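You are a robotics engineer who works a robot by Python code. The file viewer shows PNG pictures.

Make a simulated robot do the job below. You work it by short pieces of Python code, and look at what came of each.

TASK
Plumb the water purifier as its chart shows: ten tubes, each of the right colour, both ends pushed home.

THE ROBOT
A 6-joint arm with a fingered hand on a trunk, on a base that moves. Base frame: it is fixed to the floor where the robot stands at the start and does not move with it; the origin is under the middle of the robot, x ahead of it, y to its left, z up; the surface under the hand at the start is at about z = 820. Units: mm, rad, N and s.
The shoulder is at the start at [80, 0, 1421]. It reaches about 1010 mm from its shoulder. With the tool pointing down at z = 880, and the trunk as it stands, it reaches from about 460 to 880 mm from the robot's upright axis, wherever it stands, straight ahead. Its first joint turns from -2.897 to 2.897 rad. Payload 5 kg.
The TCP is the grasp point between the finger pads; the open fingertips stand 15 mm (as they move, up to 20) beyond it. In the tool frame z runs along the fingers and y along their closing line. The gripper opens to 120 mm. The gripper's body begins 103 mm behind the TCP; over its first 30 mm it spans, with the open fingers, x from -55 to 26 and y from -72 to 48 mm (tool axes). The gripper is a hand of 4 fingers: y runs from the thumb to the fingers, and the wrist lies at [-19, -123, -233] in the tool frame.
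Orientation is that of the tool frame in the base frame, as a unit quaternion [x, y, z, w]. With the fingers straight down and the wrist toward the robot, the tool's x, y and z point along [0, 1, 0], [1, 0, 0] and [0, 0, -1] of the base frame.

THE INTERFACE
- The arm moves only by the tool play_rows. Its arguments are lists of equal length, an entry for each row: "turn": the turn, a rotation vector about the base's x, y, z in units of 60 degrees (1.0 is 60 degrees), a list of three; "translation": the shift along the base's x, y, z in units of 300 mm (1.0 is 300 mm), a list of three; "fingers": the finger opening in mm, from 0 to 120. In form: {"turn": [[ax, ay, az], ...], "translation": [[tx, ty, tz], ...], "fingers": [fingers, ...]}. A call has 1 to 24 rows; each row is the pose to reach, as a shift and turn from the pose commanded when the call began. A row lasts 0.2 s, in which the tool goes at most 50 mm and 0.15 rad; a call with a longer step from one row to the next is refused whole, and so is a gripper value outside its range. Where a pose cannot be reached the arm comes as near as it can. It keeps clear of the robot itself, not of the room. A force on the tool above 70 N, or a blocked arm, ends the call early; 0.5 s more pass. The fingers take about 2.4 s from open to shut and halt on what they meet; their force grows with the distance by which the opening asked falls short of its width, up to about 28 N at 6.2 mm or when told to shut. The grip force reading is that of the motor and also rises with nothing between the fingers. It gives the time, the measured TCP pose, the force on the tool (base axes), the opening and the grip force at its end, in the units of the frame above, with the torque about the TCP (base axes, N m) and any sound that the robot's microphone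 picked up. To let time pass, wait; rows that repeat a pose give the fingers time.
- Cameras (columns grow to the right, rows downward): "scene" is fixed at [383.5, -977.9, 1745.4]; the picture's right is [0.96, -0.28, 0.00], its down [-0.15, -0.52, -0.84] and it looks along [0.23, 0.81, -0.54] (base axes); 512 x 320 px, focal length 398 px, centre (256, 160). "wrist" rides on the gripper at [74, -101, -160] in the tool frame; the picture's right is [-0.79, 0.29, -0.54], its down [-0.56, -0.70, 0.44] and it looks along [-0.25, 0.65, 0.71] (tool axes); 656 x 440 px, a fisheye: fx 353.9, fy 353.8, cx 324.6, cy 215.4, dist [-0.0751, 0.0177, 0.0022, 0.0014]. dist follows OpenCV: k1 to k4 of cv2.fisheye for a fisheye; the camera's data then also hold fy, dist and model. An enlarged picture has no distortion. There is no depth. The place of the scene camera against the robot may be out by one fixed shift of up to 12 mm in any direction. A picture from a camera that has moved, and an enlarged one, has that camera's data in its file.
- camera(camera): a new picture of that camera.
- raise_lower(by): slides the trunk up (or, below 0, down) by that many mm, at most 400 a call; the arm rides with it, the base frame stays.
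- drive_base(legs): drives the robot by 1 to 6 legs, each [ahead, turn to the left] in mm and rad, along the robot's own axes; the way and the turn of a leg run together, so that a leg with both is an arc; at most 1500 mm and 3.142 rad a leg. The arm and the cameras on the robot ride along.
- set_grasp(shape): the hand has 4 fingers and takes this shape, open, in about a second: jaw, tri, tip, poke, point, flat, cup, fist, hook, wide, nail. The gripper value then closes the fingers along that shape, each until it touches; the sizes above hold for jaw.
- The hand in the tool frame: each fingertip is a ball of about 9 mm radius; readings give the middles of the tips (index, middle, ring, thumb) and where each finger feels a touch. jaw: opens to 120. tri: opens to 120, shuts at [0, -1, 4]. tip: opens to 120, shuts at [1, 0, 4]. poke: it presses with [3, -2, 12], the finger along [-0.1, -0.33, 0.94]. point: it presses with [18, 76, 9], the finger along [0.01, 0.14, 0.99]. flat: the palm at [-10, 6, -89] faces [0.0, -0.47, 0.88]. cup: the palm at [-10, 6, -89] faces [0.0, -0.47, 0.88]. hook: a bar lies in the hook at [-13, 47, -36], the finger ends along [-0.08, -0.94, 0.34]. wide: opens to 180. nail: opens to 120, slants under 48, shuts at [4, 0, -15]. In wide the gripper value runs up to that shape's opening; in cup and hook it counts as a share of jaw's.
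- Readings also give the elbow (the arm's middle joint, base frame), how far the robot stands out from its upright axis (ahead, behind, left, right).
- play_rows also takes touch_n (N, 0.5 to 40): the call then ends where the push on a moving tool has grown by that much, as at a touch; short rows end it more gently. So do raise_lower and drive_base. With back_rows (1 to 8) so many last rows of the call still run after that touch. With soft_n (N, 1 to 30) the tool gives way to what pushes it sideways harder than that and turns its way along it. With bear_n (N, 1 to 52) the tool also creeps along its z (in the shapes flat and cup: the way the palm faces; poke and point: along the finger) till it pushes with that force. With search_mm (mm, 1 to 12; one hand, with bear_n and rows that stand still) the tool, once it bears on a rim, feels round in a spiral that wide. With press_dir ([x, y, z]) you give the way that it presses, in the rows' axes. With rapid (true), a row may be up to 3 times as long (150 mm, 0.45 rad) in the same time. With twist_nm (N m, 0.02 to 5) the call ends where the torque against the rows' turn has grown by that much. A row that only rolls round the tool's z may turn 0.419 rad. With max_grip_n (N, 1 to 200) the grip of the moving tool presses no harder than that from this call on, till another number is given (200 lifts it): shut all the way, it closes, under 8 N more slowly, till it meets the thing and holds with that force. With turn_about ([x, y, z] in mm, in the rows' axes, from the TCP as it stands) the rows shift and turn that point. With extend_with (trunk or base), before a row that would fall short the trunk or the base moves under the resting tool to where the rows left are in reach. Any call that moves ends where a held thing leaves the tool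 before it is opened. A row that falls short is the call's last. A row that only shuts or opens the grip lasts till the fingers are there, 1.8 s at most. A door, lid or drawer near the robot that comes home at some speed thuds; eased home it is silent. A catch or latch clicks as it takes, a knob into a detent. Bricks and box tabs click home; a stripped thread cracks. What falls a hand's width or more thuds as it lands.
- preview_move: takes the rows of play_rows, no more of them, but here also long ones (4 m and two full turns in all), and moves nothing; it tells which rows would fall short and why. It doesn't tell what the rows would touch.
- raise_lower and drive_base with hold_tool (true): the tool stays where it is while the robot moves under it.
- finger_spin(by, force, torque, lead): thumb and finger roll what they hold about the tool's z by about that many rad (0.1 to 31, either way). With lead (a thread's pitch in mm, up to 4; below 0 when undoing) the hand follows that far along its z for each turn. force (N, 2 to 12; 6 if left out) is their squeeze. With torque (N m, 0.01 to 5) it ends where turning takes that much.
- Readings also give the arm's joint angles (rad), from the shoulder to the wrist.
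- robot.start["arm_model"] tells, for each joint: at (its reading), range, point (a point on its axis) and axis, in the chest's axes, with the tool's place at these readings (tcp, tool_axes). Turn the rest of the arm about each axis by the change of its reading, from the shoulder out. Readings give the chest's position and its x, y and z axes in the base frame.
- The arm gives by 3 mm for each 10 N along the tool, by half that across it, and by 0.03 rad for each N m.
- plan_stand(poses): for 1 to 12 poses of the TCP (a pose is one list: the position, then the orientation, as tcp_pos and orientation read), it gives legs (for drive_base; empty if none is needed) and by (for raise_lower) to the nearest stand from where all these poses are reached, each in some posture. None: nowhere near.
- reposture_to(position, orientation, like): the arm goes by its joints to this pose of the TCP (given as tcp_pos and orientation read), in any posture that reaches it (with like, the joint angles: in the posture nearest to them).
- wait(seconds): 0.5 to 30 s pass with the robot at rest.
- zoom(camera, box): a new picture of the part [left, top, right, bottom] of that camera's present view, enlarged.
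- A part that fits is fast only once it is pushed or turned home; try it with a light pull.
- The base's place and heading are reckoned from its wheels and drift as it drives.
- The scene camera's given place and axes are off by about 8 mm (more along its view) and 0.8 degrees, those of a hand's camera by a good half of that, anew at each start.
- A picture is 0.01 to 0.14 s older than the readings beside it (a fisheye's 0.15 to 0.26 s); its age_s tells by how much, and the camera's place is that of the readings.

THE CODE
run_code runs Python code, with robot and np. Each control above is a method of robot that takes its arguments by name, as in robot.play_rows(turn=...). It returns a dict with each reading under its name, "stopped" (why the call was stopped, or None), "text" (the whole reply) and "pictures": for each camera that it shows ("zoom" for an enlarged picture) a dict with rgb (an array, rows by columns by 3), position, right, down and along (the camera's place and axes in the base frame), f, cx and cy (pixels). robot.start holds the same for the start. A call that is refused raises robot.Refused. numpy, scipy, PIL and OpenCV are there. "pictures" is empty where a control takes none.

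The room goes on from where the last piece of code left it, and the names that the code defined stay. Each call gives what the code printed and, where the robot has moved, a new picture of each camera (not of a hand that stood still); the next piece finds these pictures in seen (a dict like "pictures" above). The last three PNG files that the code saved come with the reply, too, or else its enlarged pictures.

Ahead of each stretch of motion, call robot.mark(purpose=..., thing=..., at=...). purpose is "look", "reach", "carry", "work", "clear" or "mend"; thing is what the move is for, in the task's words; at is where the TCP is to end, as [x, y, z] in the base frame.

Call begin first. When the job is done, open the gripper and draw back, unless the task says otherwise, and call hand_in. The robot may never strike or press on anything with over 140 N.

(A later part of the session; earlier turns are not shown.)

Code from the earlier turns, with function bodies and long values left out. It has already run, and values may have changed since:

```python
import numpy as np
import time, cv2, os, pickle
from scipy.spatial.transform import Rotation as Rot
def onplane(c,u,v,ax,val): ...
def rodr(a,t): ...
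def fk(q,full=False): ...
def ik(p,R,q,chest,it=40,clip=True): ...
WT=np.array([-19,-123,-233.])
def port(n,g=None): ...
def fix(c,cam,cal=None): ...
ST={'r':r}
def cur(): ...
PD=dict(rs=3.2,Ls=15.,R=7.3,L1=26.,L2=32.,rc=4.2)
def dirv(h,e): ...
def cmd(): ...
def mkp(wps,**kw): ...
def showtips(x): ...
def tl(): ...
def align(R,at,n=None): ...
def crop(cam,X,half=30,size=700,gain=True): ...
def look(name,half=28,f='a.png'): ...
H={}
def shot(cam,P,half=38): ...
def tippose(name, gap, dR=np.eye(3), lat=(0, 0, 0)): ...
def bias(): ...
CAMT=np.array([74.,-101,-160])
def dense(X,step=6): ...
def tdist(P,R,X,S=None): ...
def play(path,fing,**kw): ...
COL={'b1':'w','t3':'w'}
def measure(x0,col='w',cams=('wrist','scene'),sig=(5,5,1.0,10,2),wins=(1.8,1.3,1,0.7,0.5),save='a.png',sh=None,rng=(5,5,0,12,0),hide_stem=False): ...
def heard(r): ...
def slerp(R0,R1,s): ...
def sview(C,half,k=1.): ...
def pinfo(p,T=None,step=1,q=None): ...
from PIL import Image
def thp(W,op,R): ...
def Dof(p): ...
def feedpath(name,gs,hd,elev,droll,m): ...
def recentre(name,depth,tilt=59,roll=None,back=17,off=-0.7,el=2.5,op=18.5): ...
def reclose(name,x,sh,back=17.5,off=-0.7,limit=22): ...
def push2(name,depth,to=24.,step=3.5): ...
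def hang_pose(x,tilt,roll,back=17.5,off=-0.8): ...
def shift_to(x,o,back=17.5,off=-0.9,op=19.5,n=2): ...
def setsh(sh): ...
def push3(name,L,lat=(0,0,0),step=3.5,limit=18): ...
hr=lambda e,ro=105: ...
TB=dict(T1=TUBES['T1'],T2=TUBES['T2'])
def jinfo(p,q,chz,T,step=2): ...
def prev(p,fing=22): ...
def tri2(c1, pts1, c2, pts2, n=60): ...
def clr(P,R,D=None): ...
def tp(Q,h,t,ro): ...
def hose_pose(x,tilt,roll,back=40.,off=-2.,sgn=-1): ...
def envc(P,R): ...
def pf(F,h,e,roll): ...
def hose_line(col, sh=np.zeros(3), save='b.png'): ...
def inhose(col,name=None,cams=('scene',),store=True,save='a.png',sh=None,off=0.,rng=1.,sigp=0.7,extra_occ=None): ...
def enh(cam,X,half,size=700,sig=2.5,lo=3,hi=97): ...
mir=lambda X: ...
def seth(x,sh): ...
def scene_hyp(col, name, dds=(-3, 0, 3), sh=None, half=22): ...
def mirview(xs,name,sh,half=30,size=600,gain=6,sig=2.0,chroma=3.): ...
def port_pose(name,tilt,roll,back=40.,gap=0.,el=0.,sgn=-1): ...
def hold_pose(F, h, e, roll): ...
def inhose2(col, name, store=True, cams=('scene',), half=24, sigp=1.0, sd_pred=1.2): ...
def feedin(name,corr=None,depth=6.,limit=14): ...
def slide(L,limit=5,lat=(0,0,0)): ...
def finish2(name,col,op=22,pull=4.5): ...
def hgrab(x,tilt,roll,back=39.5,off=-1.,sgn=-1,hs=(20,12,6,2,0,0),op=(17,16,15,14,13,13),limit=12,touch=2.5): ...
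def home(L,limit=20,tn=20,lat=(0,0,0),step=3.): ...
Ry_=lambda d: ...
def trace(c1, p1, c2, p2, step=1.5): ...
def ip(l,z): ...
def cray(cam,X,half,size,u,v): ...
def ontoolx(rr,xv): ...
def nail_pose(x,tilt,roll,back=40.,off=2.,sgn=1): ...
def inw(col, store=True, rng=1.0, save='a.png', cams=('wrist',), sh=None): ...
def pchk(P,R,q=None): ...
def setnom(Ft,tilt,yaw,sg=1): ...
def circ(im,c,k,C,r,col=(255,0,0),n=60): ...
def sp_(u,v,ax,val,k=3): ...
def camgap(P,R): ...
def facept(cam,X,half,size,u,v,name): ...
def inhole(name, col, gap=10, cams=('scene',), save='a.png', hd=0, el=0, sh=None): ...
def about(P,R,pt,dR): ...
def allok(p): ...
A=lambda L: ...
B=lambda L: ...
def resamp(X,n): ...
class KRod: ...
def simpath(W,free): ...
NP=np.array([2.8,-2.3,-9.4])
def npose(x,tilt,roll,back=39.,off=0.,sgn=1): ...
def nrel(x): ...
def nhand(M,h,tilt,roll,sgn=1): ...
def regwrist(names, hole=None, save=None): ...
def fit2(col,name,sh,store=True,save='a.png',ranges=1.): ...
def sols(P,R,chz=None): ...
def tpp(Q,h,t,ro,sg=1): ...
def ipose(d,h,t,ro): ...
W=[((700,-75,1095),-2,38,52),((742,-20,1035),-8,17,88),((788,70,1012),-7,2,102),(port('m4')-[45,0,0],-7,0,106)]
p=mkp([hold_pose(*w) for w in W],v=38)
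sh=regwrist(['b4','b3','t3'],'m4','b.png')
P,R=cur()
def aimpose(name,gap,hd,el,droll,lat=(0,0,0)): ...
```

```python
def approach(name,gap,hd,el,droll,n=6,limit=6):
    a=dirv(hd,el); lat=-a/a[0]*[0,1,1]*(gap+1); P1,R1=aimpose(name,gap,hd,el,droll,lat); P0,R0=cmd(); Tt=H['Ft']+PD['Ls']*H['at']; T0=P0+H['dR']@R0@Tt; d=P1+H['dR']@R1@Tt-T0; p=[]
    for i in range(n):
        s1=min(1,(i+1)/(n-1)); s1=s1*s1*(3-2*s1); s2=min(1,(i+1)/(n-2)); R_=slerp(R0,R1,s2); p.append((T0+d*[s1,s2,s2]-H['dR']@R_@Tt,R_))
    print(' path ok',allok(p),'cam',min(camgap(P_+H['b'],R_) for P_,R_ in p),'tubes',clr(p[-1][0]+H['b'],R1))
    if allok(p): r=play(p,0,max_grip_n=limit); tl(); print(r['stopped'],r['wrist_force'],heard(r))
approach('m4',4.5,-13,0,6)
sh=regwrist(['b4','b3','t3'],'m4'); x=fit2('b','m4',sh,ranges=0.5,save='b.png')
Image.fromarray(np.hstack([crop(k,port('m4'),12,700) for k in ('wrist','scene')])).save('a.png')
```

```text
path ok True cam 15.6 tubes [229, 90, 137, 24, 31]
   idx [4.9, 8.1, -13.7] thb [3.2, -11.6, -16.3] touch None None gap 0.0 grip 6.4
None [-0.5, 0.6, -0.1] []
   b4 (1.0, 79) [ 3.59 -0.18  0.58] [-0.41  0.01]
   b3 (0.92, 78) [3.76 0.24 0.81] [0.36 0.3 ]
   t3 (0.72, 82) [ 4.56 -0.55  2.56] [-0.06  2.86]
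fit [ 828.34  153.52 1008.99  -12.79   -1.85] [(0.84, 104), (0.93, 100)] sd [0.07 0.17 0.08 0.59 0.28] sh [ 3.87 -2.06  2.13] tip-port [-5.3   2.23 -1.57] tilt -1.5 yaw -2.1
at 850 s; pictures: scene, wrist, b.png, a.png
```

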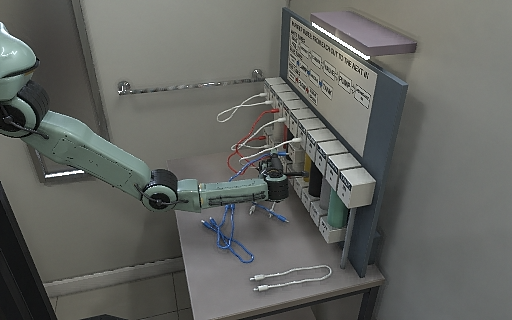

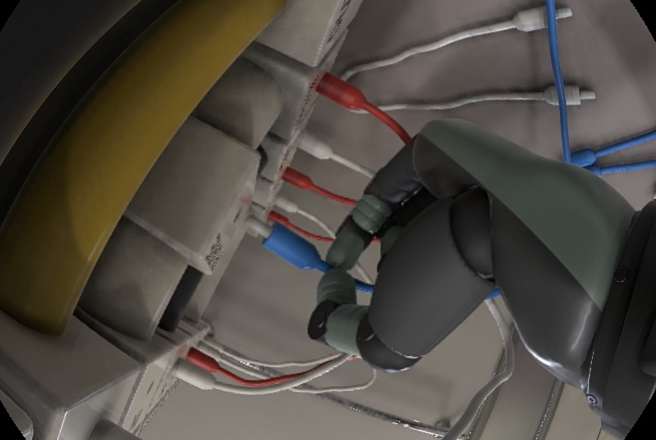

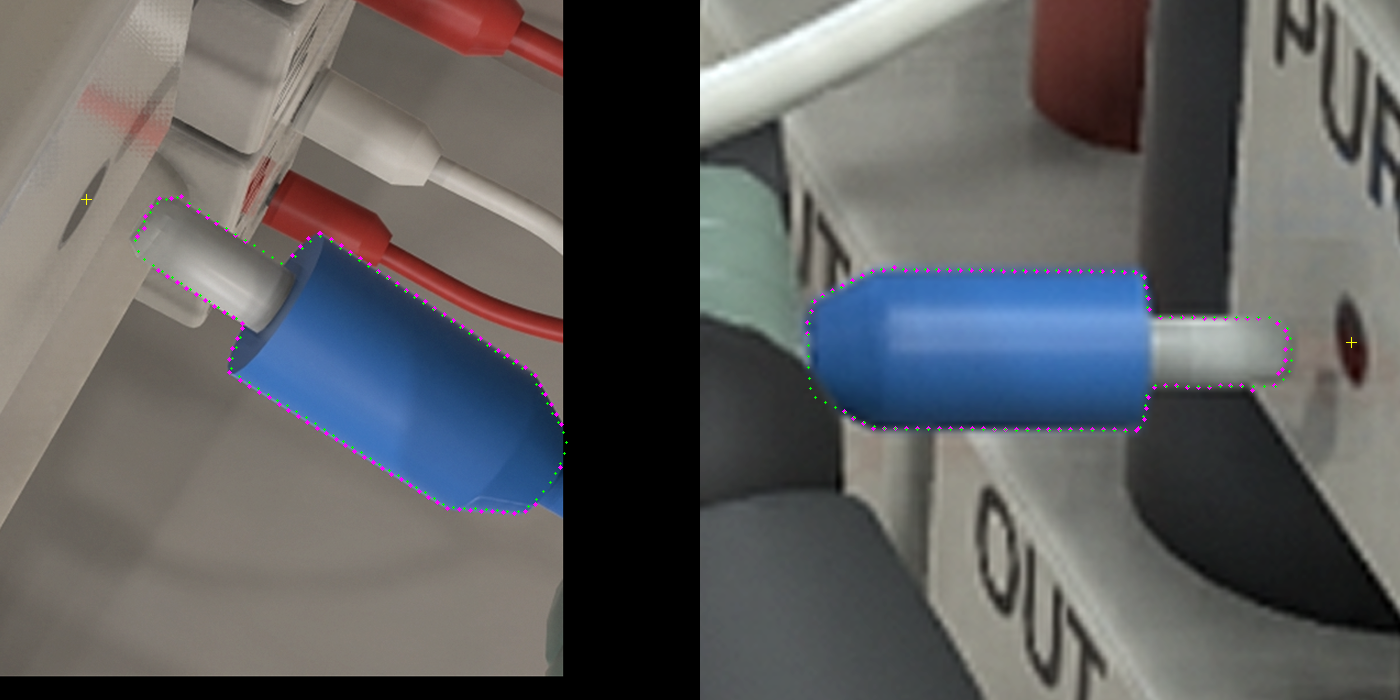

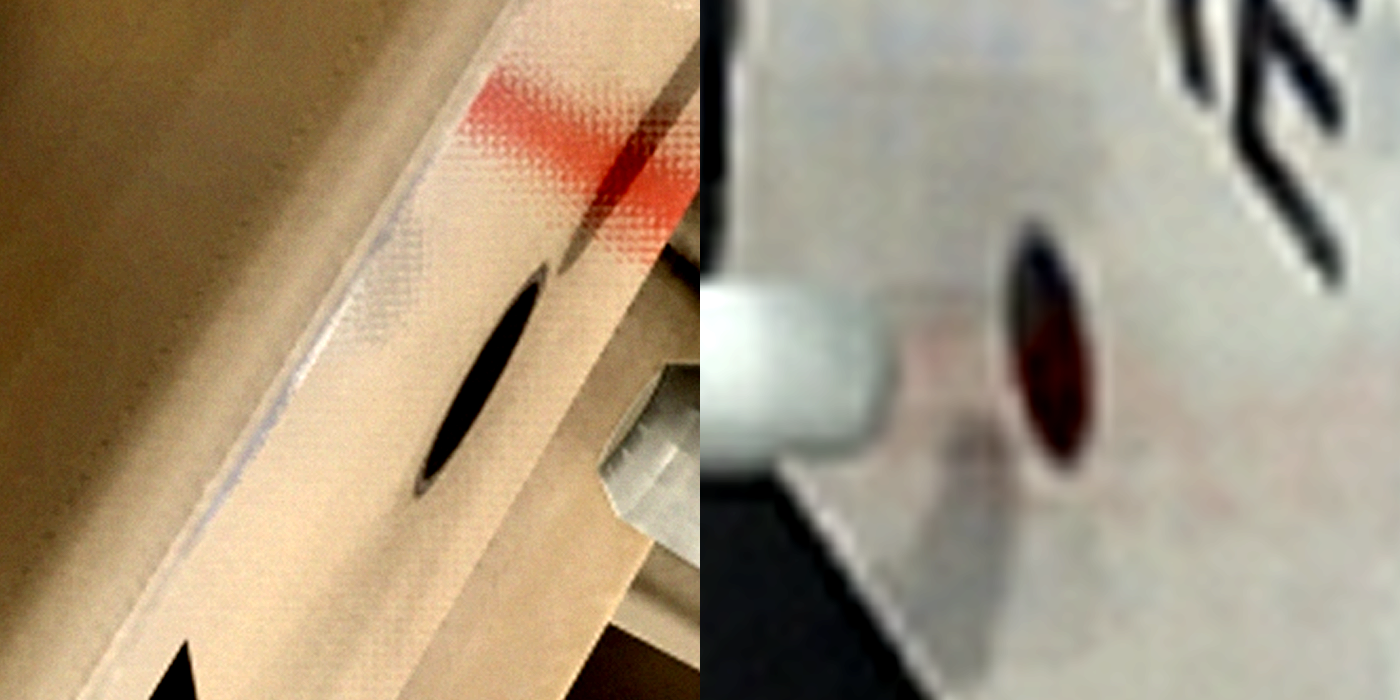

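```python
def enter(name,depth=4.,limit=8,de=(0,0,0)):
    x=H['x']; P0,R0=cmd(); a=dirv(x[3],x[4]); e=x[:3]+PD['Ls']*a-port(name)+np.array(de,float); lat=a/a[0]*[0,1,1]
    ss=[s for s in (-3,-1.2,0.5,2.2) if s>e[0]+0.8]+[depth,depth]
    r=play([(P0+np.array([s,0,0])+lat*(s-0.8)*(1 if s<1 else 0.7)-e,R0) for s in ss],0,max_grip_n=limit); tl(); print(r['stopped'],r['wrist_force'],heard(r))
print(H['Ft']); robot.mark(purpose='work',thing='blue tube end into MEMBRANE PURE',at=(cur()[0]+[25,-14,0]).round().tolist())
enter('m4',4.2); look('m4',20)
```

```text
[ 47.19  -4.48 -11.84]
   idx [4.9, 7.3, -13.4] thb [3.2, -11.6, -16.3] touch None None gap 0.0 grip 8.0
None [-1.6, -0.2, -0.1] []
at 852 s; pictures: scene, wrist, a.png
```

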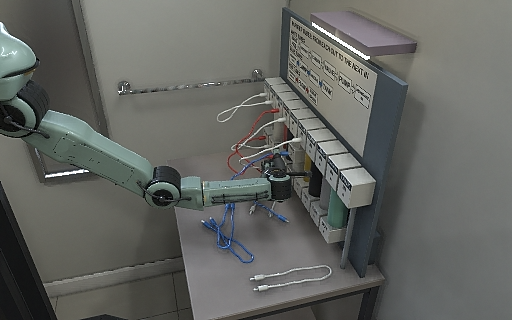

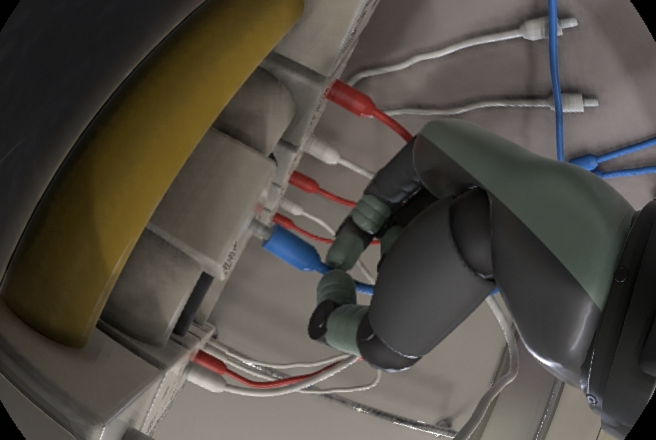

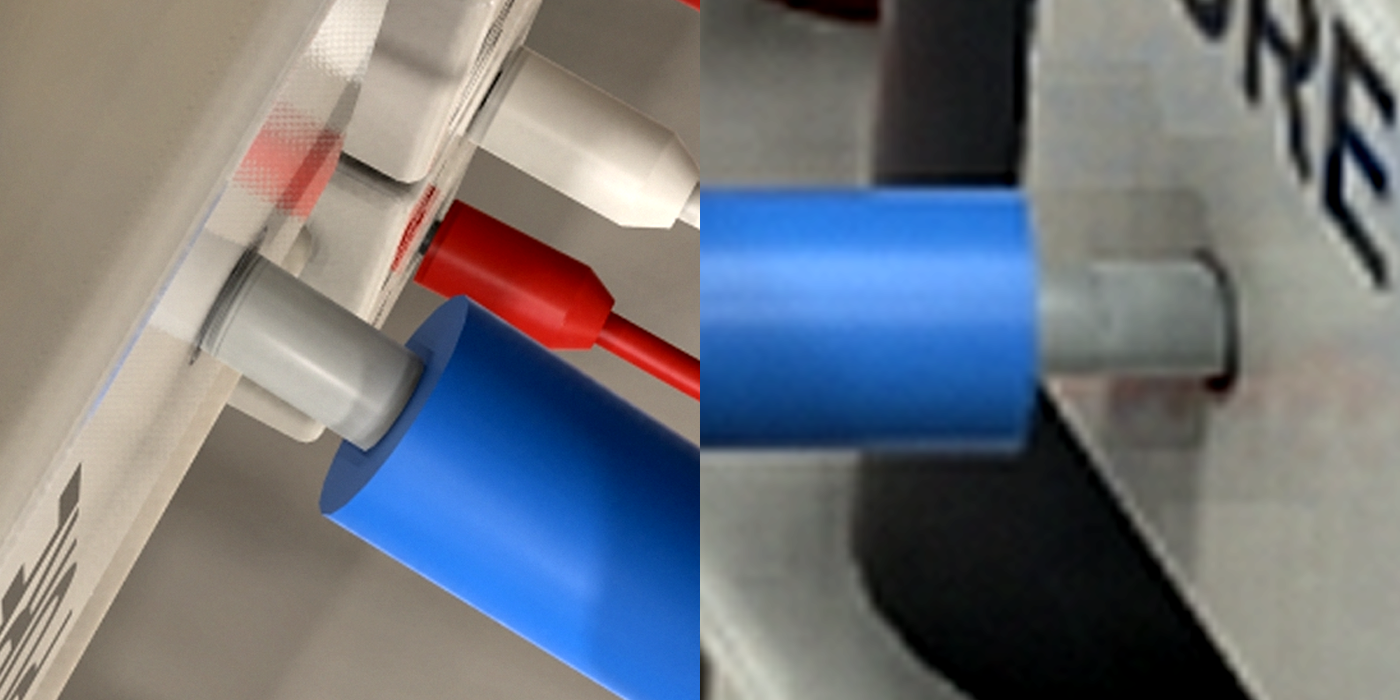

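```python
def gaps(names,f='a.png',half=13,size=400):
    ims=[]
    for n in names:
        try: im=crop('wrist',port(n)-[3.5+4,0,0],half,size)
        except Exception: im=np.zeros((size,size,3),np.uint8)
        im=np.ascontiguousarray(im); cv2.putText(im,n,(8,26),0,0.9,(255,255,0),2); ims.append(im)
    while len(ims)%4: ims.append(np.zeros_like(ims[0]))
    Image.fromarray(np.vstack([np.hstack(ims[i:i+4]) for i in range(0,len(ims),4)])).save(f)
gaps(['b4','b3','b2','b1','b0','t3','t2','t1'])
```

```text
at 852 s; pictures: a.png
```

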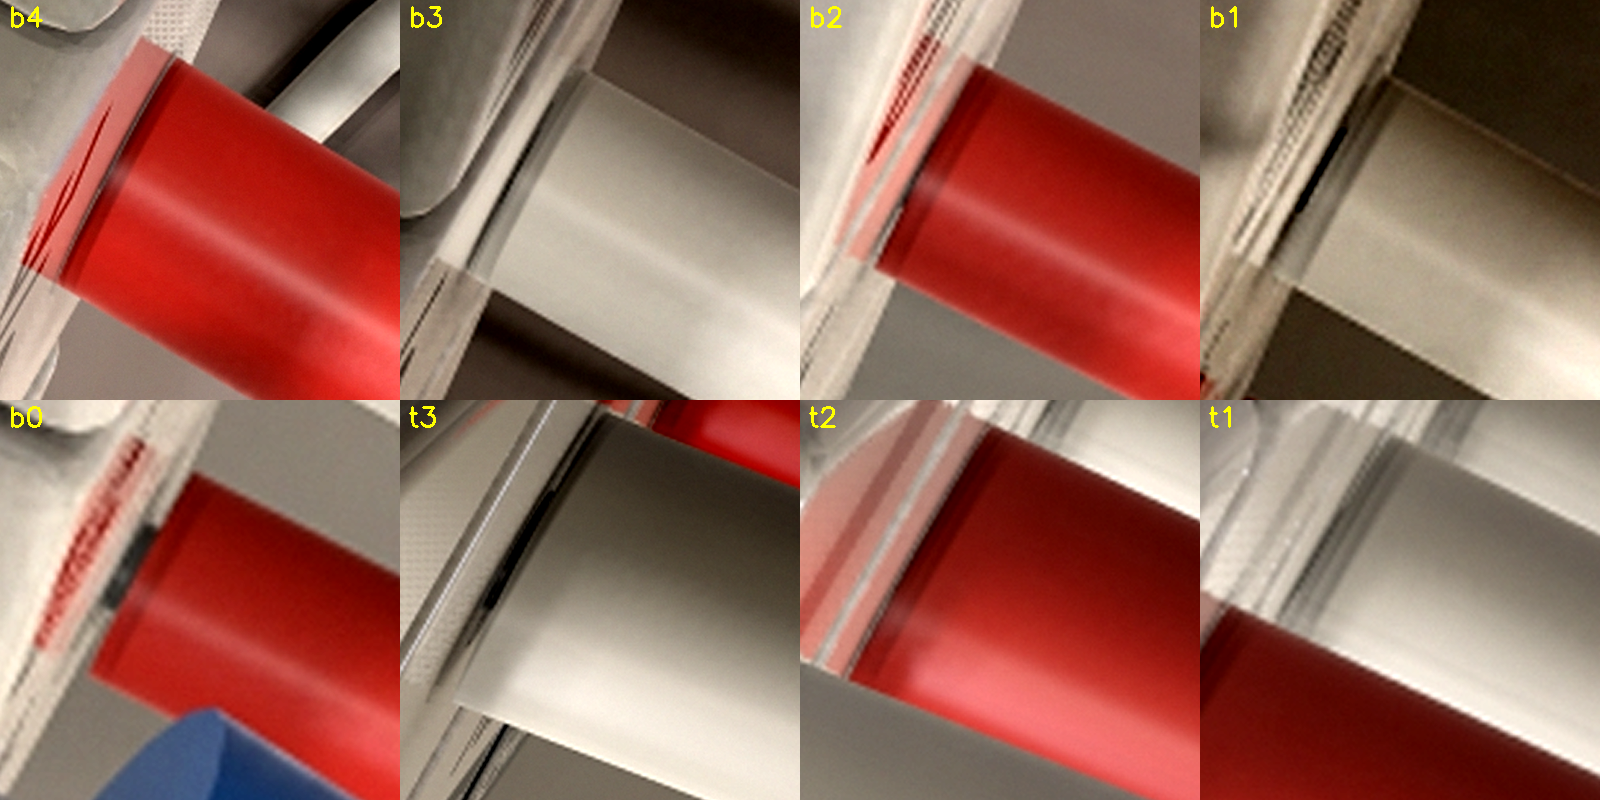

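```python
def swing(name,dRv,depth0=4.2,depth1=12.,limit=7,n=6,extra=(0,0,0),frac=1.):
    # straighten a plug whose tip is in the hole: the pinch goes onto the hole's axis, the hand turns by dRv about it
    P0,R0=cmd(); a0=(H['dR']@R0)@H['at']; bk=(H['Ft']-NP)@H['at']; St=H['Ft']-bk*H['at']; S0=P0+H['dR']@R0@St; L=bk+PD['Ls']; p=[]
    d=np.array([0,a0[1],a0[2]])*L*frac+np.array(extra,float); dx=depth1-depth0-L*(1-a0[0])
    for i in range(n):
        s=min(1,(i+1)/(n-2)); s2=min(1,(i+1)/(n-1)); R_=Rot.from_rotvec(np.radians(dRv)*s).as_matrix()@R0; p.append((S0+d*s+[dx*s2**1.3,0,0]-H['dR']@R_@St,R_))
    print(' ok',allok(p),'cam',[camgap(P_+H['b'],R_) for P_,R_ in p],'shift',d,dx)
    if allok(p): r=play(p,0,max_grip_n=limit); tl(); print(r['stopped'],r['wrist_force'],heard(r))
swing('m4',[0,-1,-5.5],4.2,13.,limit=7,n=7); x=inw('b',store=False,rng=1.6,save='b.png'); look('m4',36)
```

```text
ok True cam [np.float64(13.3), np.float64(17.5), np.float64(21.5), np.float64(25.4), np.float64(29.2), np.float64(27.9), np.float64(27.9)] shift [  0.   -12.9   -1.88] 7.32375891517031
   idx [4.9, 7.3, -13.4] thb [3.2, -11.6, -16.3] touch None None gap 0.0 grip 7.1
None [-6.1, 0.8, -0.4] []
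held [ 837.87  143.8  1010.86    3.49    1.01] [(0.82, 109)] sd [0.12 1.42 0.32 1.95 0.47] Ft [44.1  -3.5  -2.99] tilt 19.5 yaw 4.0 back 41.5 off [ 1.  -4.2 -2. ]
at 853 s; pictures: scene, wrist, b.png, a.png
```

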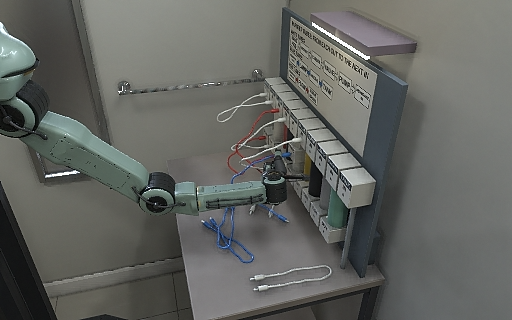

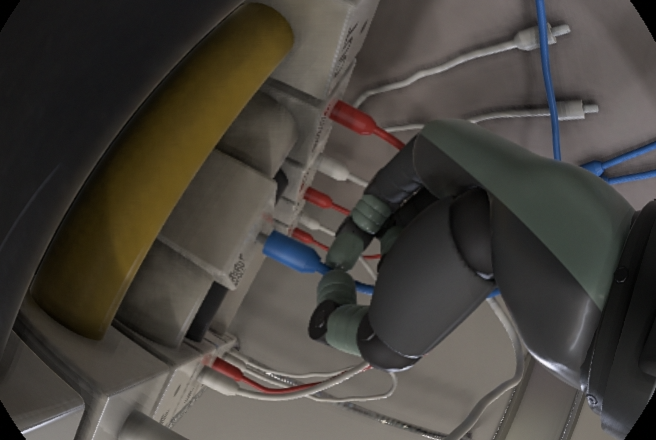

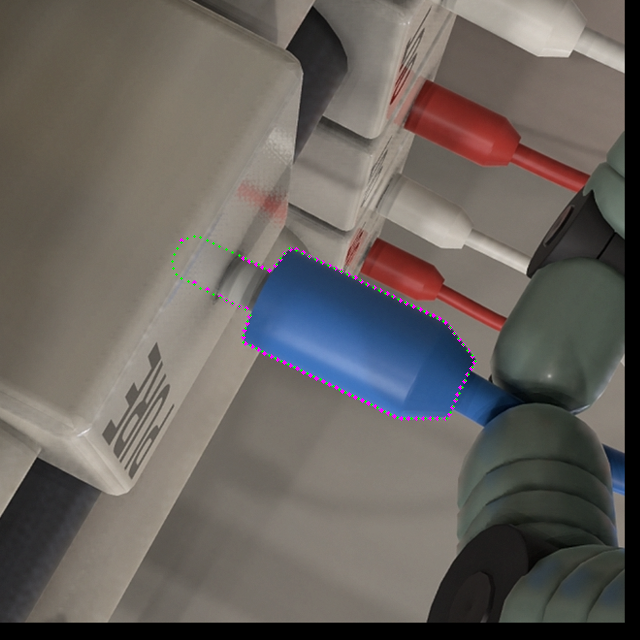

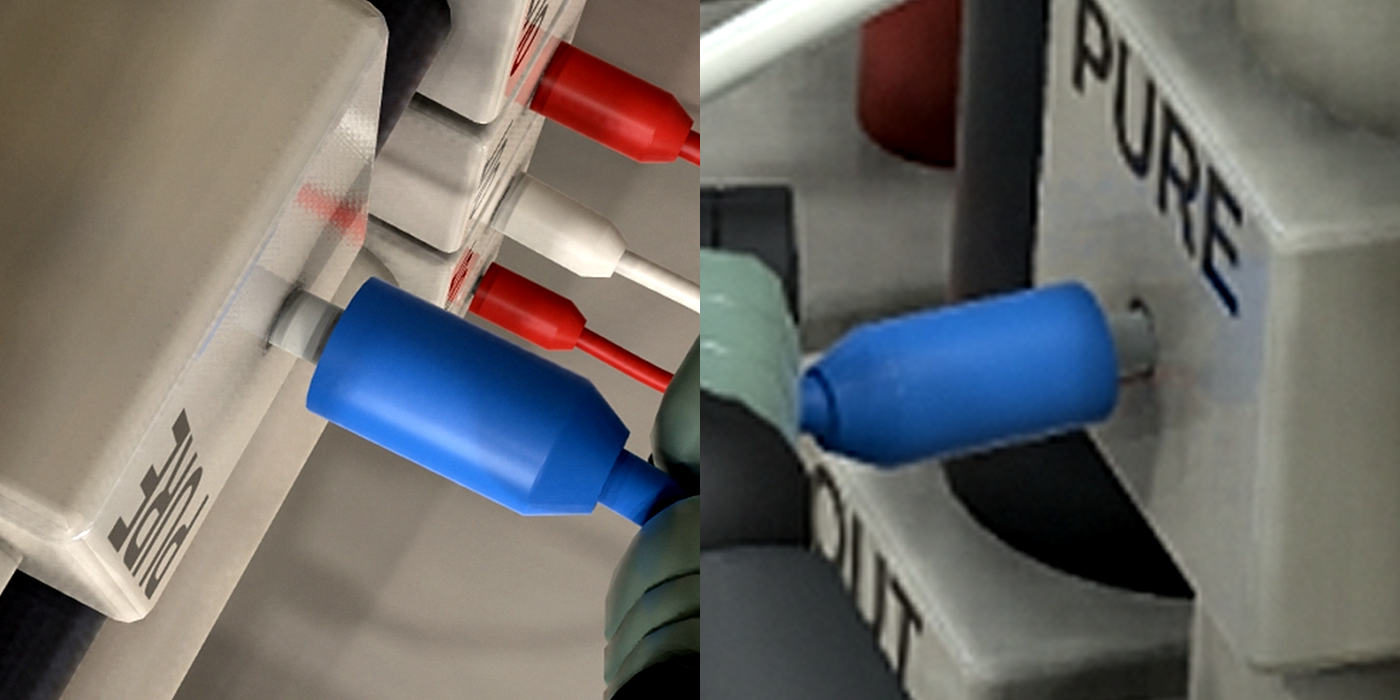

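```python
ok=home(16,16,17,lat=(0,2.5,0.7)); look('m4',36)
```

```text
idx [4.7, 8.4, -13.7] thb [1.3, -10.6, -17.4] touch None None gap 0.0 grip 16.0
 pushed [11.4  5.5  1.2] F [-19.6, 1.3, 0.6] None ['heard: snap']
at 855 s; pictures: scene, wrist, a.png
```

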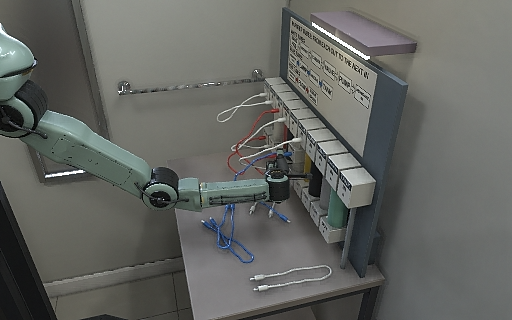

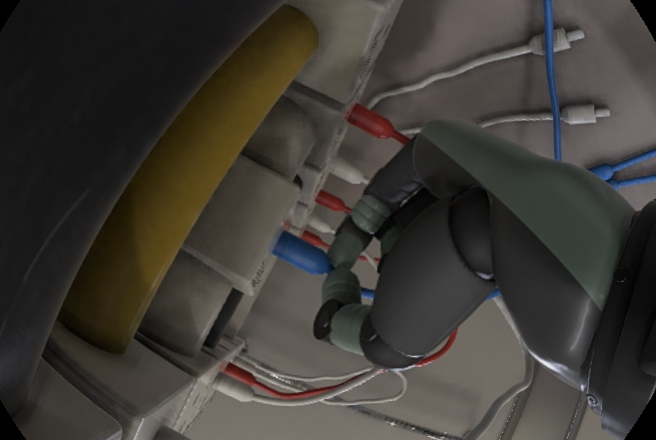

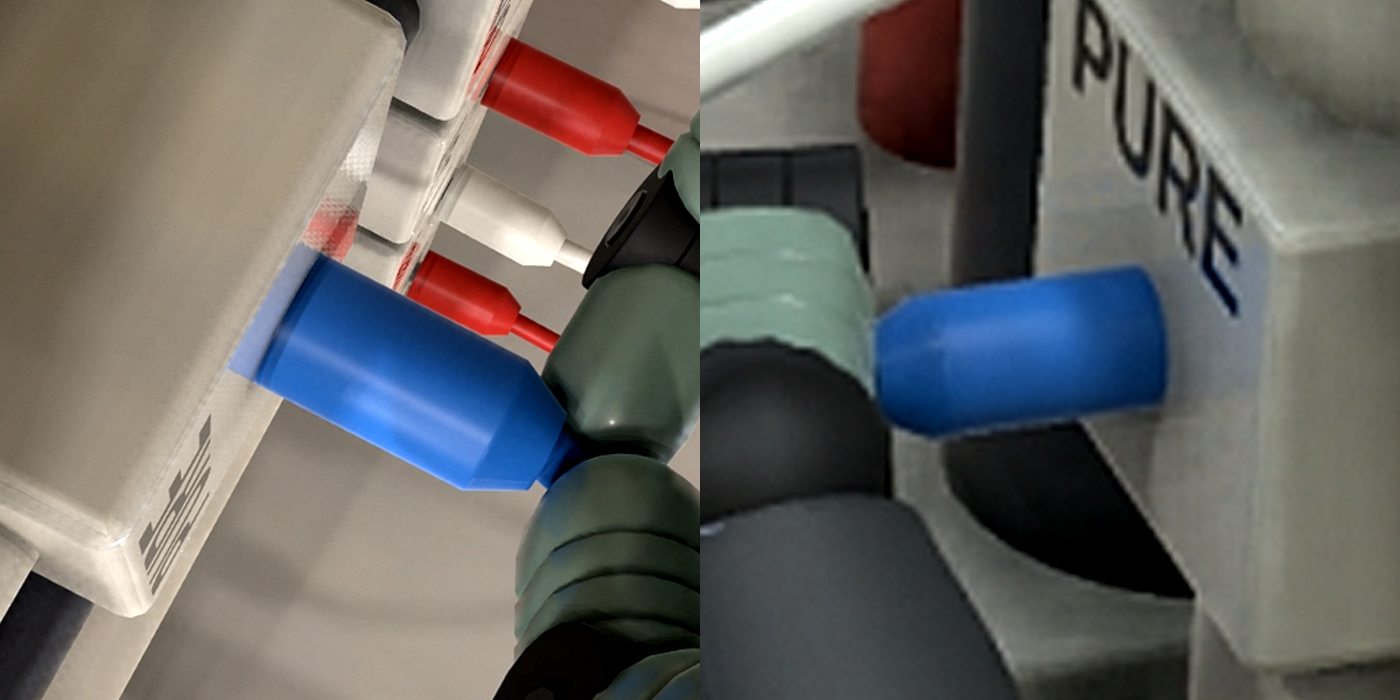

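```python
r=finish2('m4','b',op=20,pull=4.5); gaps(['m4','b4','b3','b2'],'c.png')
cA=shot('scene',np.array([720,0,870.]),130); Image.fromarray(cv2.resize(cA['rgb'],None,fx=2.25,fy=2.25,interpolation=cv2.INTER_CUBIC)).save('b.png')
```

```text
pull [-2.81, -0.44, 0.96] [-6.6 -2.3  0.3]
   idx [4.1, 20.3, -15.0] thb [2.9, -21.7, -16.7] touch None None gap 21.4 grip 0.1
 F [-0.4, 1.0, 0.7]
at 857 s; pictures: scene, wrist, c.png, b.png
```

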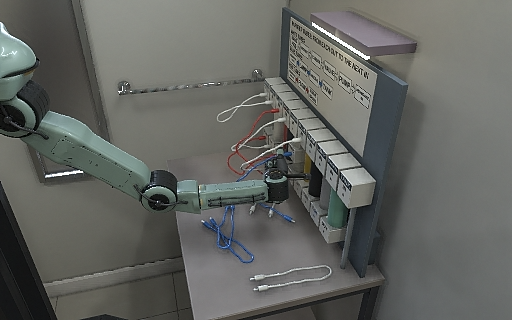

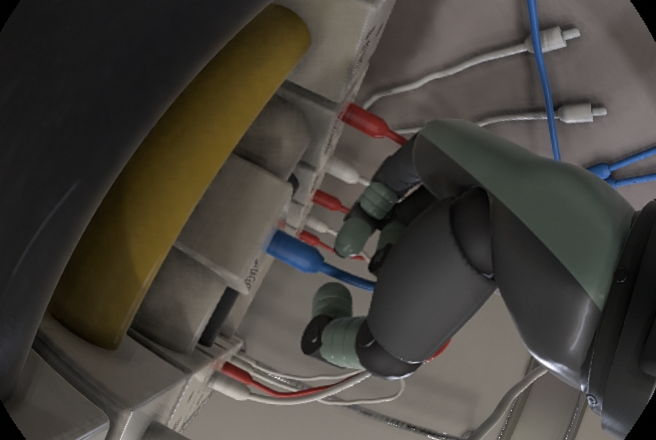

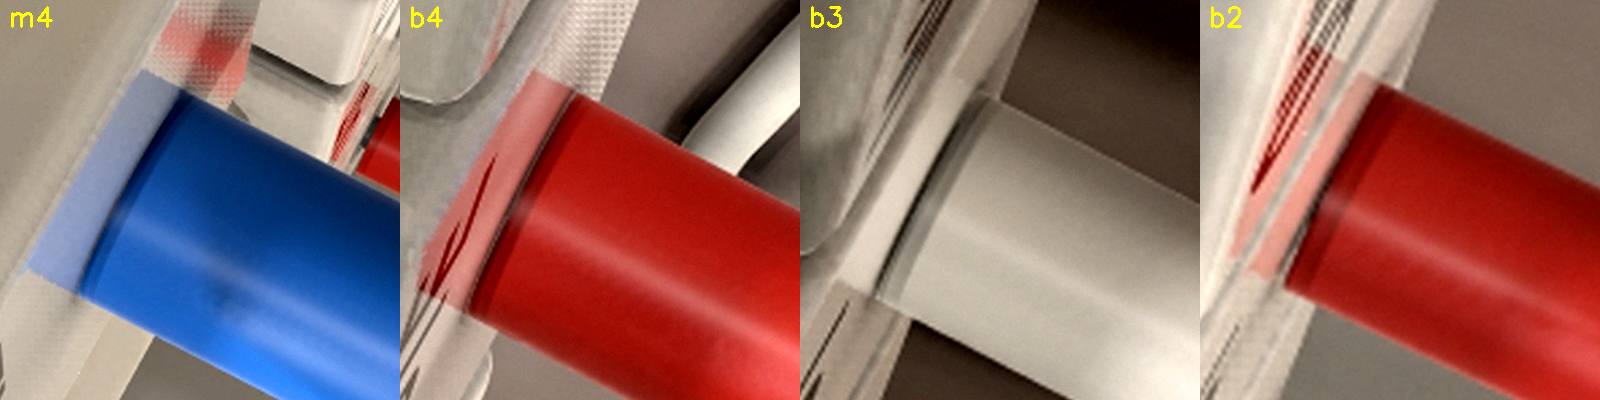

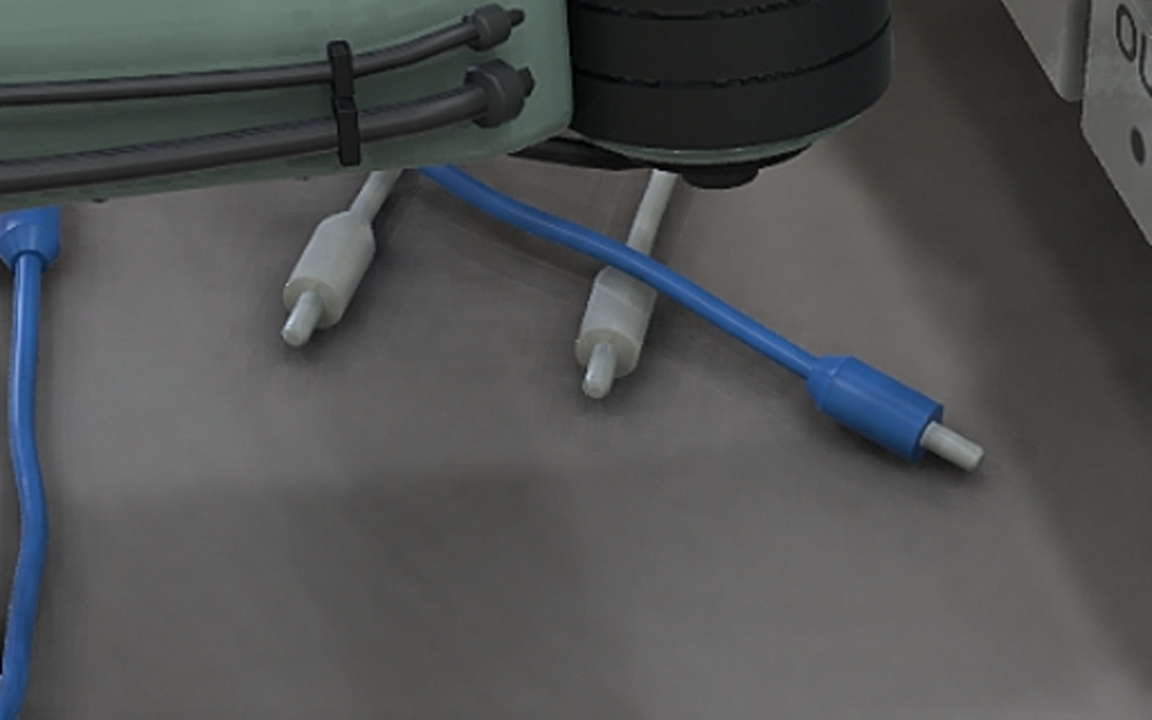

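```python
X=onplane(cA,932/2.25,432/2.25,2,827.4); print(X)
x2=measure(np.r_[X,-52,-7],'b',cams=('scene',),sig=(5,5,0.2,10,5),rng=(5,5,0,10,5),save='a.png')
P0,R0=cmd(); c=np.array(ST['r']['chest position'])
for ti in (30,40,50):
    Pk,Rk,upk=npose(x2,ti,2,41,0,-1); print(ti,envc(Pk,Rk),clr(Pk,Rk),sols(Pk,Rk),(Pk+Rk@WT).round(),(Pk+Rk@CAMT).round())
    for ro in (-75,-60,-45,-30): P_,R_,_=npose(np.r_[port('t7'),0,0],ti,ro,35,0,-1); print('    t7',ro,envc(P_,R_),clr(P_,R_)[3],sols(P_,R_))
```

```text
[807.82   3.68 827.4 ]
plug [806.13   4.6  827.41 -50.49  -5.67] [(0.96, 105)] sd [0.11 0.23 0.2  0.73 0.73]
30 5 [321, 176, 194, 34, 47] [[-0.02, 0.46, 1.34, 0.15, -1.02, -0.83, 140]] [ 635.   11. 1040.] [621.  69. 936.]
    t7 -75 -3 22 [[-0.13, 0.89, 1.27, -0.6, -1.72, -2.13, 114]]
    t7 -60 -3 39 [[-0.05, 0.93, 1.31, -0.33, -1.81, -2.07, 137]]
    t7 -45 -3 59 [[0.04, 0.96, 1.31, -0.05, -1.86, -1.98, 137]]
    t7 -30 -3 85 [[0.13, 0.99, 1.28, 0.24, -1.87, -1.88, 137]]
40 4 [296, 161, 185, 18, 41] [[-0.07, 0.4, 1.39, -0.01, -0.91, -0.81, 129]] [ 613.   39. 1024.] [611.  83. 912.]
    t7 -75 5 32 [[-0.11, 0.8, 1.44, -0.51, -1.67, -2.29, 138]]
    t7 -60 5 43 [[-0.03, 0.84, 1.47, -0.25, -1.76, -2.2, 158]]
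    t7 -45 5 62 [[0.06, 0.87, 1.47, 0.03, -1.8, -2.09, 171]]
    t7 -30 5 87 [[0.15, 0.89, 1.44, 0.3, -1.81, -1.97, 171]]
50 4 [274, 141, 175, 7, 35] [[-0.12, 0.35, 1.4, -0.2, -0.78, -0.75, 116]] [ 593.   65. 1002.] [603.  93. 886.]
    t7 -75 14 43 [[-0.07, 0.72, 1.58, -0.39, -1.61, -2.44, 161]]
    t7 -60 14 49 [[0.01, 0.76, 1.6, -0.14, -1.69, -2.33, 174]]
    t7 -45 14 67 [[0.09, 0.79, 1.59, 0.12, -1.73, -2.2, 182]]
    t7 -30 14 88 [[0.18, 0.8, 1.56, 0.39, -1.72, -2.07, 183]]
at 857 s; pictures: a.png
```

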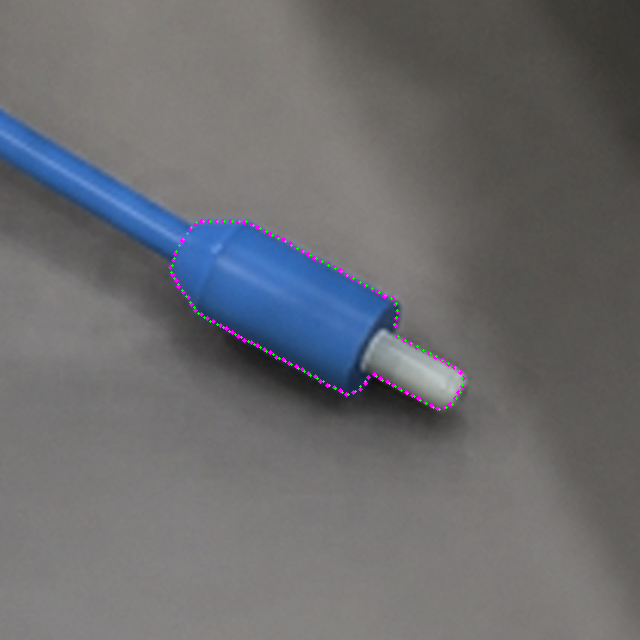

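```python
Pk,Rk,upk=npose(x2,45,2,41,0,-1); qa=np.array(ST['r']['joint angles']); qb,ok=ik(Pk+upk*30,Rk,np.array([-0.1,0.4,0,1.4,-0.1,-0.85,-0.8]),c,it=200); print(qa,qb)
def qR(s): return fk(qa+(qb-qa)*s)[1]
W=[(P0+[-14,-45,-2],R0),(np.array([745,30,995.]),qR(0.08)),(np.array([715,-45,975.]),qR(0.3))]
p=mkp(W,v=40); W2=[(np.array([725,-50,940.]),qR(0.6)),(np.array([750,-10,890.]),qR(0.88)),(Pk+upk*24,Rk)]; p2=mkp(W2,v=40,start=p[-1]); print(len(p),len(p2),allok(p+p2)); pinfo(p+p2,TB,2)
if allok(p) and min(envc(*q_) for q_ in p[2:])>8:
    robot.mark(purpose='clear',thing='blue tube end at MEMBRANE PURE',at=p[-1][0].round().tolist())
    r=play(p,20); print(r['stopped'],r['wrist_force']); Image.fromarray(sview((700,70,930),170,0.9)).save('b.png')
```

```text
[ 0.13  0.72  0.    0.9   1.28 -1.45  1.7 ] [-0.09  0.38  0.    1.47 -0.09 -0.93 -0.8 ]
12 21 True
0  [ 801.  155. 1012.] [ 0.14  0.71  0.91  1.28 -1.46  1.7 ] arm 90 env 14 
2  [ 778.   96. 1006.] [ 0.24  0.67  0.99  1.26 -1.56  1.64] arm 111 env 37 
4  [748.  36. 996.] [ 0.34  0.64  1.07  1.19 -1.65  1.47] arm 137 env 63 
6  [735.   5. 988.] [ 0.39  0.64  1.11  1.11 -1.68  1.26] arm 145 env 79 
8  [725. -20. 982.] [ 0.42  0.63  1.17  1.03 -1.69  1.05] arm 154 env 82 
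10  [716. -41. 976.] [ 0.44  0.62  1.23  0.96 -1.69  0.87] arm 166 env 86 
12  [715. -45. 974.] [ 0.45  0.61  1.24  0.94 -1.69  0.81] arm 168 env 86 
14  [718. -46. 966.] [ 0.42  0.62  1.28  0.86 -1.67  0.63] arm 164 env 79 
16  [720. -48. 957.] [ 0.4   0.6   1.34  0.76 -1.64  0.44] arm 165 env 74 
18  [723. -49. 949.] [ 0.37  0.58  1.42  0.68 -1.59  0.25] arm 171 env 72 
20  [726. -48. 939.] [ 0.33  0.54  1.49  0.6  -1.54  0.05] arm 172 env 69 
22  [732. -40. 927.] [ 0.27  0.51  1.55  0.49 -1.48 -0.13] arm 167 env 62 
24  [738. -29. 914.] [ 0.2   0.47  1.59  0.37 -1.4  -0.3 ] arm 162 env 56 
26  [744. -19. 901.] [ 0.13  0.42  1.62  0.26 -1.3  -0.47] arm 158 env 53 
28  [754.  -6. 886.] [ 0.05  0.38  1.62  0.15 -1.17 -0.63] arm 150 env 47 
30  [776.  17. 863.] [-0.05  0.38  1.53 -0.   -1.01 -0.75] arm 140 env 29 T3 26
32  [788.  29. 850.] [-0.09  0.38  1.46 -0.09 -0.91 -0.8 ] arm 133 env 19 T3 5
None [0.2, -0.9, -0.6]
at 860 s; pictures: scene, wrist, b.png
```

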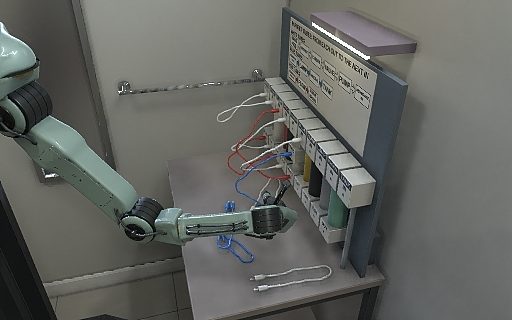

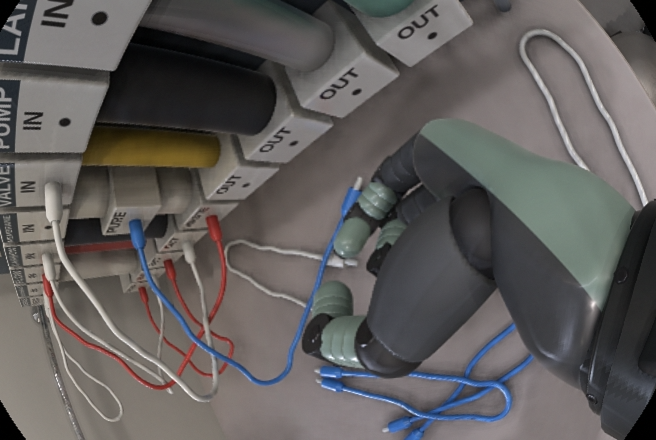

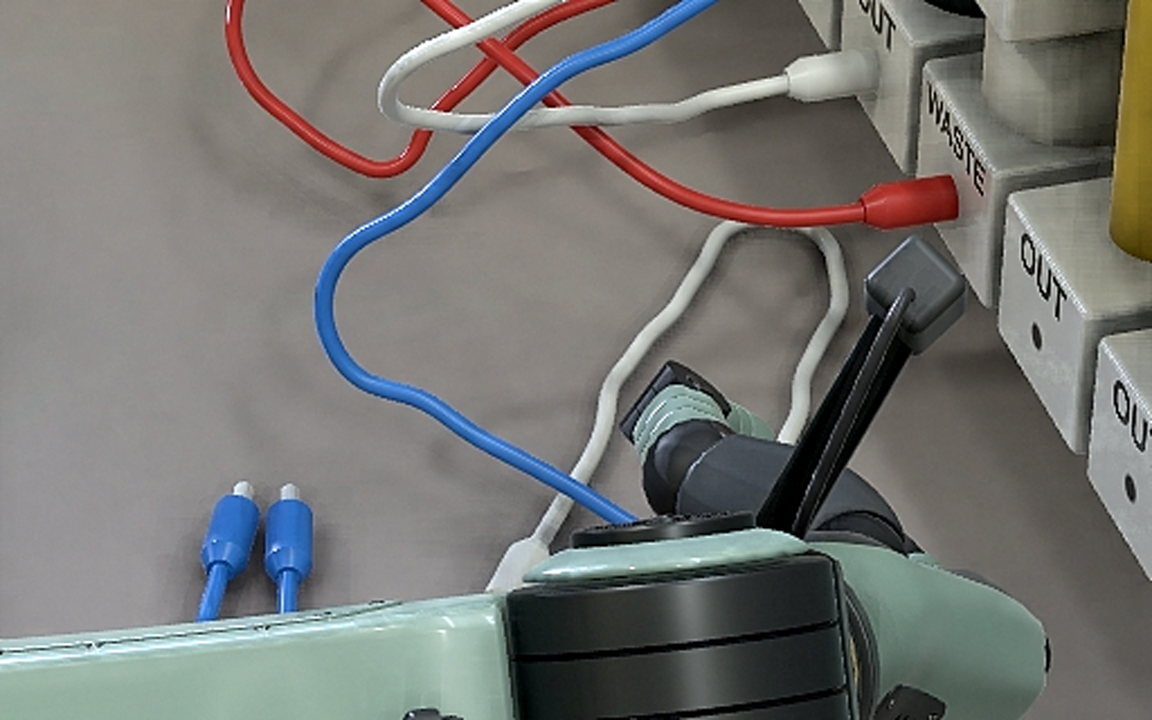

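```python
cA=shot('scene',np.array([700,70,930.]),170); kA=2.25; cB=fix(robot.camera(camera='wrist')['pictures']['wrist'],'wrist'); cB['position']=cB['position']+[2.5,0,0]
L=tri2(cB,[(152,290),(178,318),(202,346),(235,365),(262,383),(287,372),(296,338),(310,305)],cA,A([(710,2),(640,38),(570,68),(500,120),(440,185),(400,215),(350,243),(324,290),(328,340),(360,380),(420,400),(470,435),(560,480),(630,520)]))
xw=measure(np.r_[803,4.6,827.4,-50.5,-5.7],'b',cams=('wrist',),sig=(5,5,0.3,10,5),rng=(5,5,0,10,0),save='a.png')
T6=np.vstack([port('m4'),port('m4')-[30,0,0],L,x2[:3]-75*dirv(x2[3],x2[4])]); TT=dict(TB,T6=T6); DD={k:dense(v) for k,v in TT.items()}
for ti in (30,35,40,45):
    P_,R_,_=npose(xw,ti,2,41,0,-1); print(ti,clr(P_,R_,DD),tdist(P_,R_,DD['T6'])[1:],tdist(P_,R_,DD['T3'])[1:])
```

```text
(152, 290) [ 767.2  139.7 1006.1] 6.5
(178, 318) [744.4 161.8 978.8] 0.1
(202, 346) [709.4 164.5 959.9] 0.1
(235, 365) [678.1 171.2 924.3] 0.1
(262, 383) [646.9 167.6 900.4] 0.1
(287, 372) [651.7 139.4 881.3] 0.0
(296, 338) [686.2 127.1 860.2] 0.1
(310, 305) [716.9  92.  854.9] 0.1
plug [806.27   1.17 827.44 -48.35  -7.58] [(0.96, 70)] sd [0.12 0.2  0.29 1.76 2.61]
30 [327, 181, 201, 44, 54, 22] (np.int64(16), array([756.71,  63.56, 835.74])) (np.int64(13), array([ 685.8 ,   99.14, 1013.02]))
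35 [322, 176, 196, 35, 50, 22] (np.int64(16), array([756.71,  63.56, 835.74])) (np.int64(13), array([ 681.88,  100.28, 1008.62]))
40 [310, 171, 191, 28, 47, 22] (np.int64(16), array([756.71,  63.56, 835.74])) (np.int64(13), array([ 677.97,  101.43, 1004.22]))
45 [299, 165, 187, 21, 44, 22] (np.int64(16), array([756.71,  63.56, 835.74])) (np.int64(13), array([673.18, 105.53, 994.24]))
at 860 s; pictures: a.png
```

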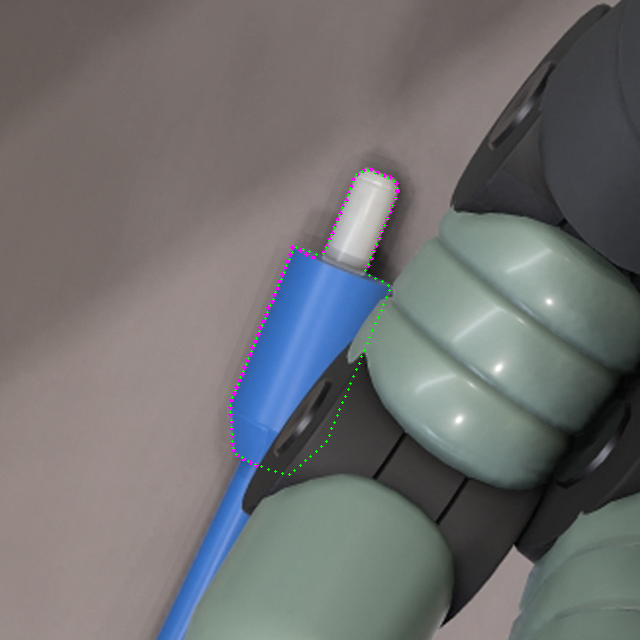

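```python
x2=np.array([806,1.8,827.4,-49,-6.5]); Pk,Rk,upk=npose(x2,45,2,41,0,-1)
W2=[(np.array([728,-50,940.]),qR(0.6)),(np.array([755,-12,888.]),qR(0.88)),(Pk+upk*20-bias(),Rk)]; p=mkp(W2,v=40,w=0.14); print(len(p),allok(p),min(min(clr(*q_,DD)) for q_ in p))
robot.mark(purpose='reach',thing='free end of the blue tube',at=Pk.round().tolist())
if allok(p):
    r=play(p+p[-1:],18); tl(); print(r['stopped'],r['wrist_force'])
    xs=measure(x2,'b',cams=('scene',),sig=(5,5,0.2,10,5),rng=(5,5,0,6,4),save=None)
    xw=measure(x2,'b',cams=('wrist',),sig=(1.5,1.5,3,2,2),rng=(0,4,3,0,0),save=None); nrel(xw); nrel(xs); showtips(xw)
    Image.fromarray(np.hstack([crop(k,x2[:3]-30*dirv(x2[3],0),45,700) for k in ('wrist','scene')])).save('a.png')
```

```text
20 True 13
   idx [3.3, 19.1, -15.4] thb [2.3, -18.8, -17.0] touch None None gap 19.9 grip 0.0
None [0.1, 0.1, 0.8]
plug [806.83   4.45 827.41 -49.92  -6.25] [(0.99, 105)] sd [0.11 0.23 0.2  0.77 0.77]
plug [805.85   4.17 827.29 -48.32  -7.28] [(0.83, 64)] sd [2.54 0.87 1.16 0.6  0.53]
  pocket: 38.3 behind, -2.0 to +y, 19.5 above; tilt 46 yaw 1
  pocket: 38.3 behind, -4.0 to +y, 20.1 above; tilt 45 yaw -1
  tips (fwd,left,up) [-42.64  18.59  24.01 -43.69 -19.34  24.49] touch [None, None]
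at 864 s; pictures: scene, wrist, a.png
```

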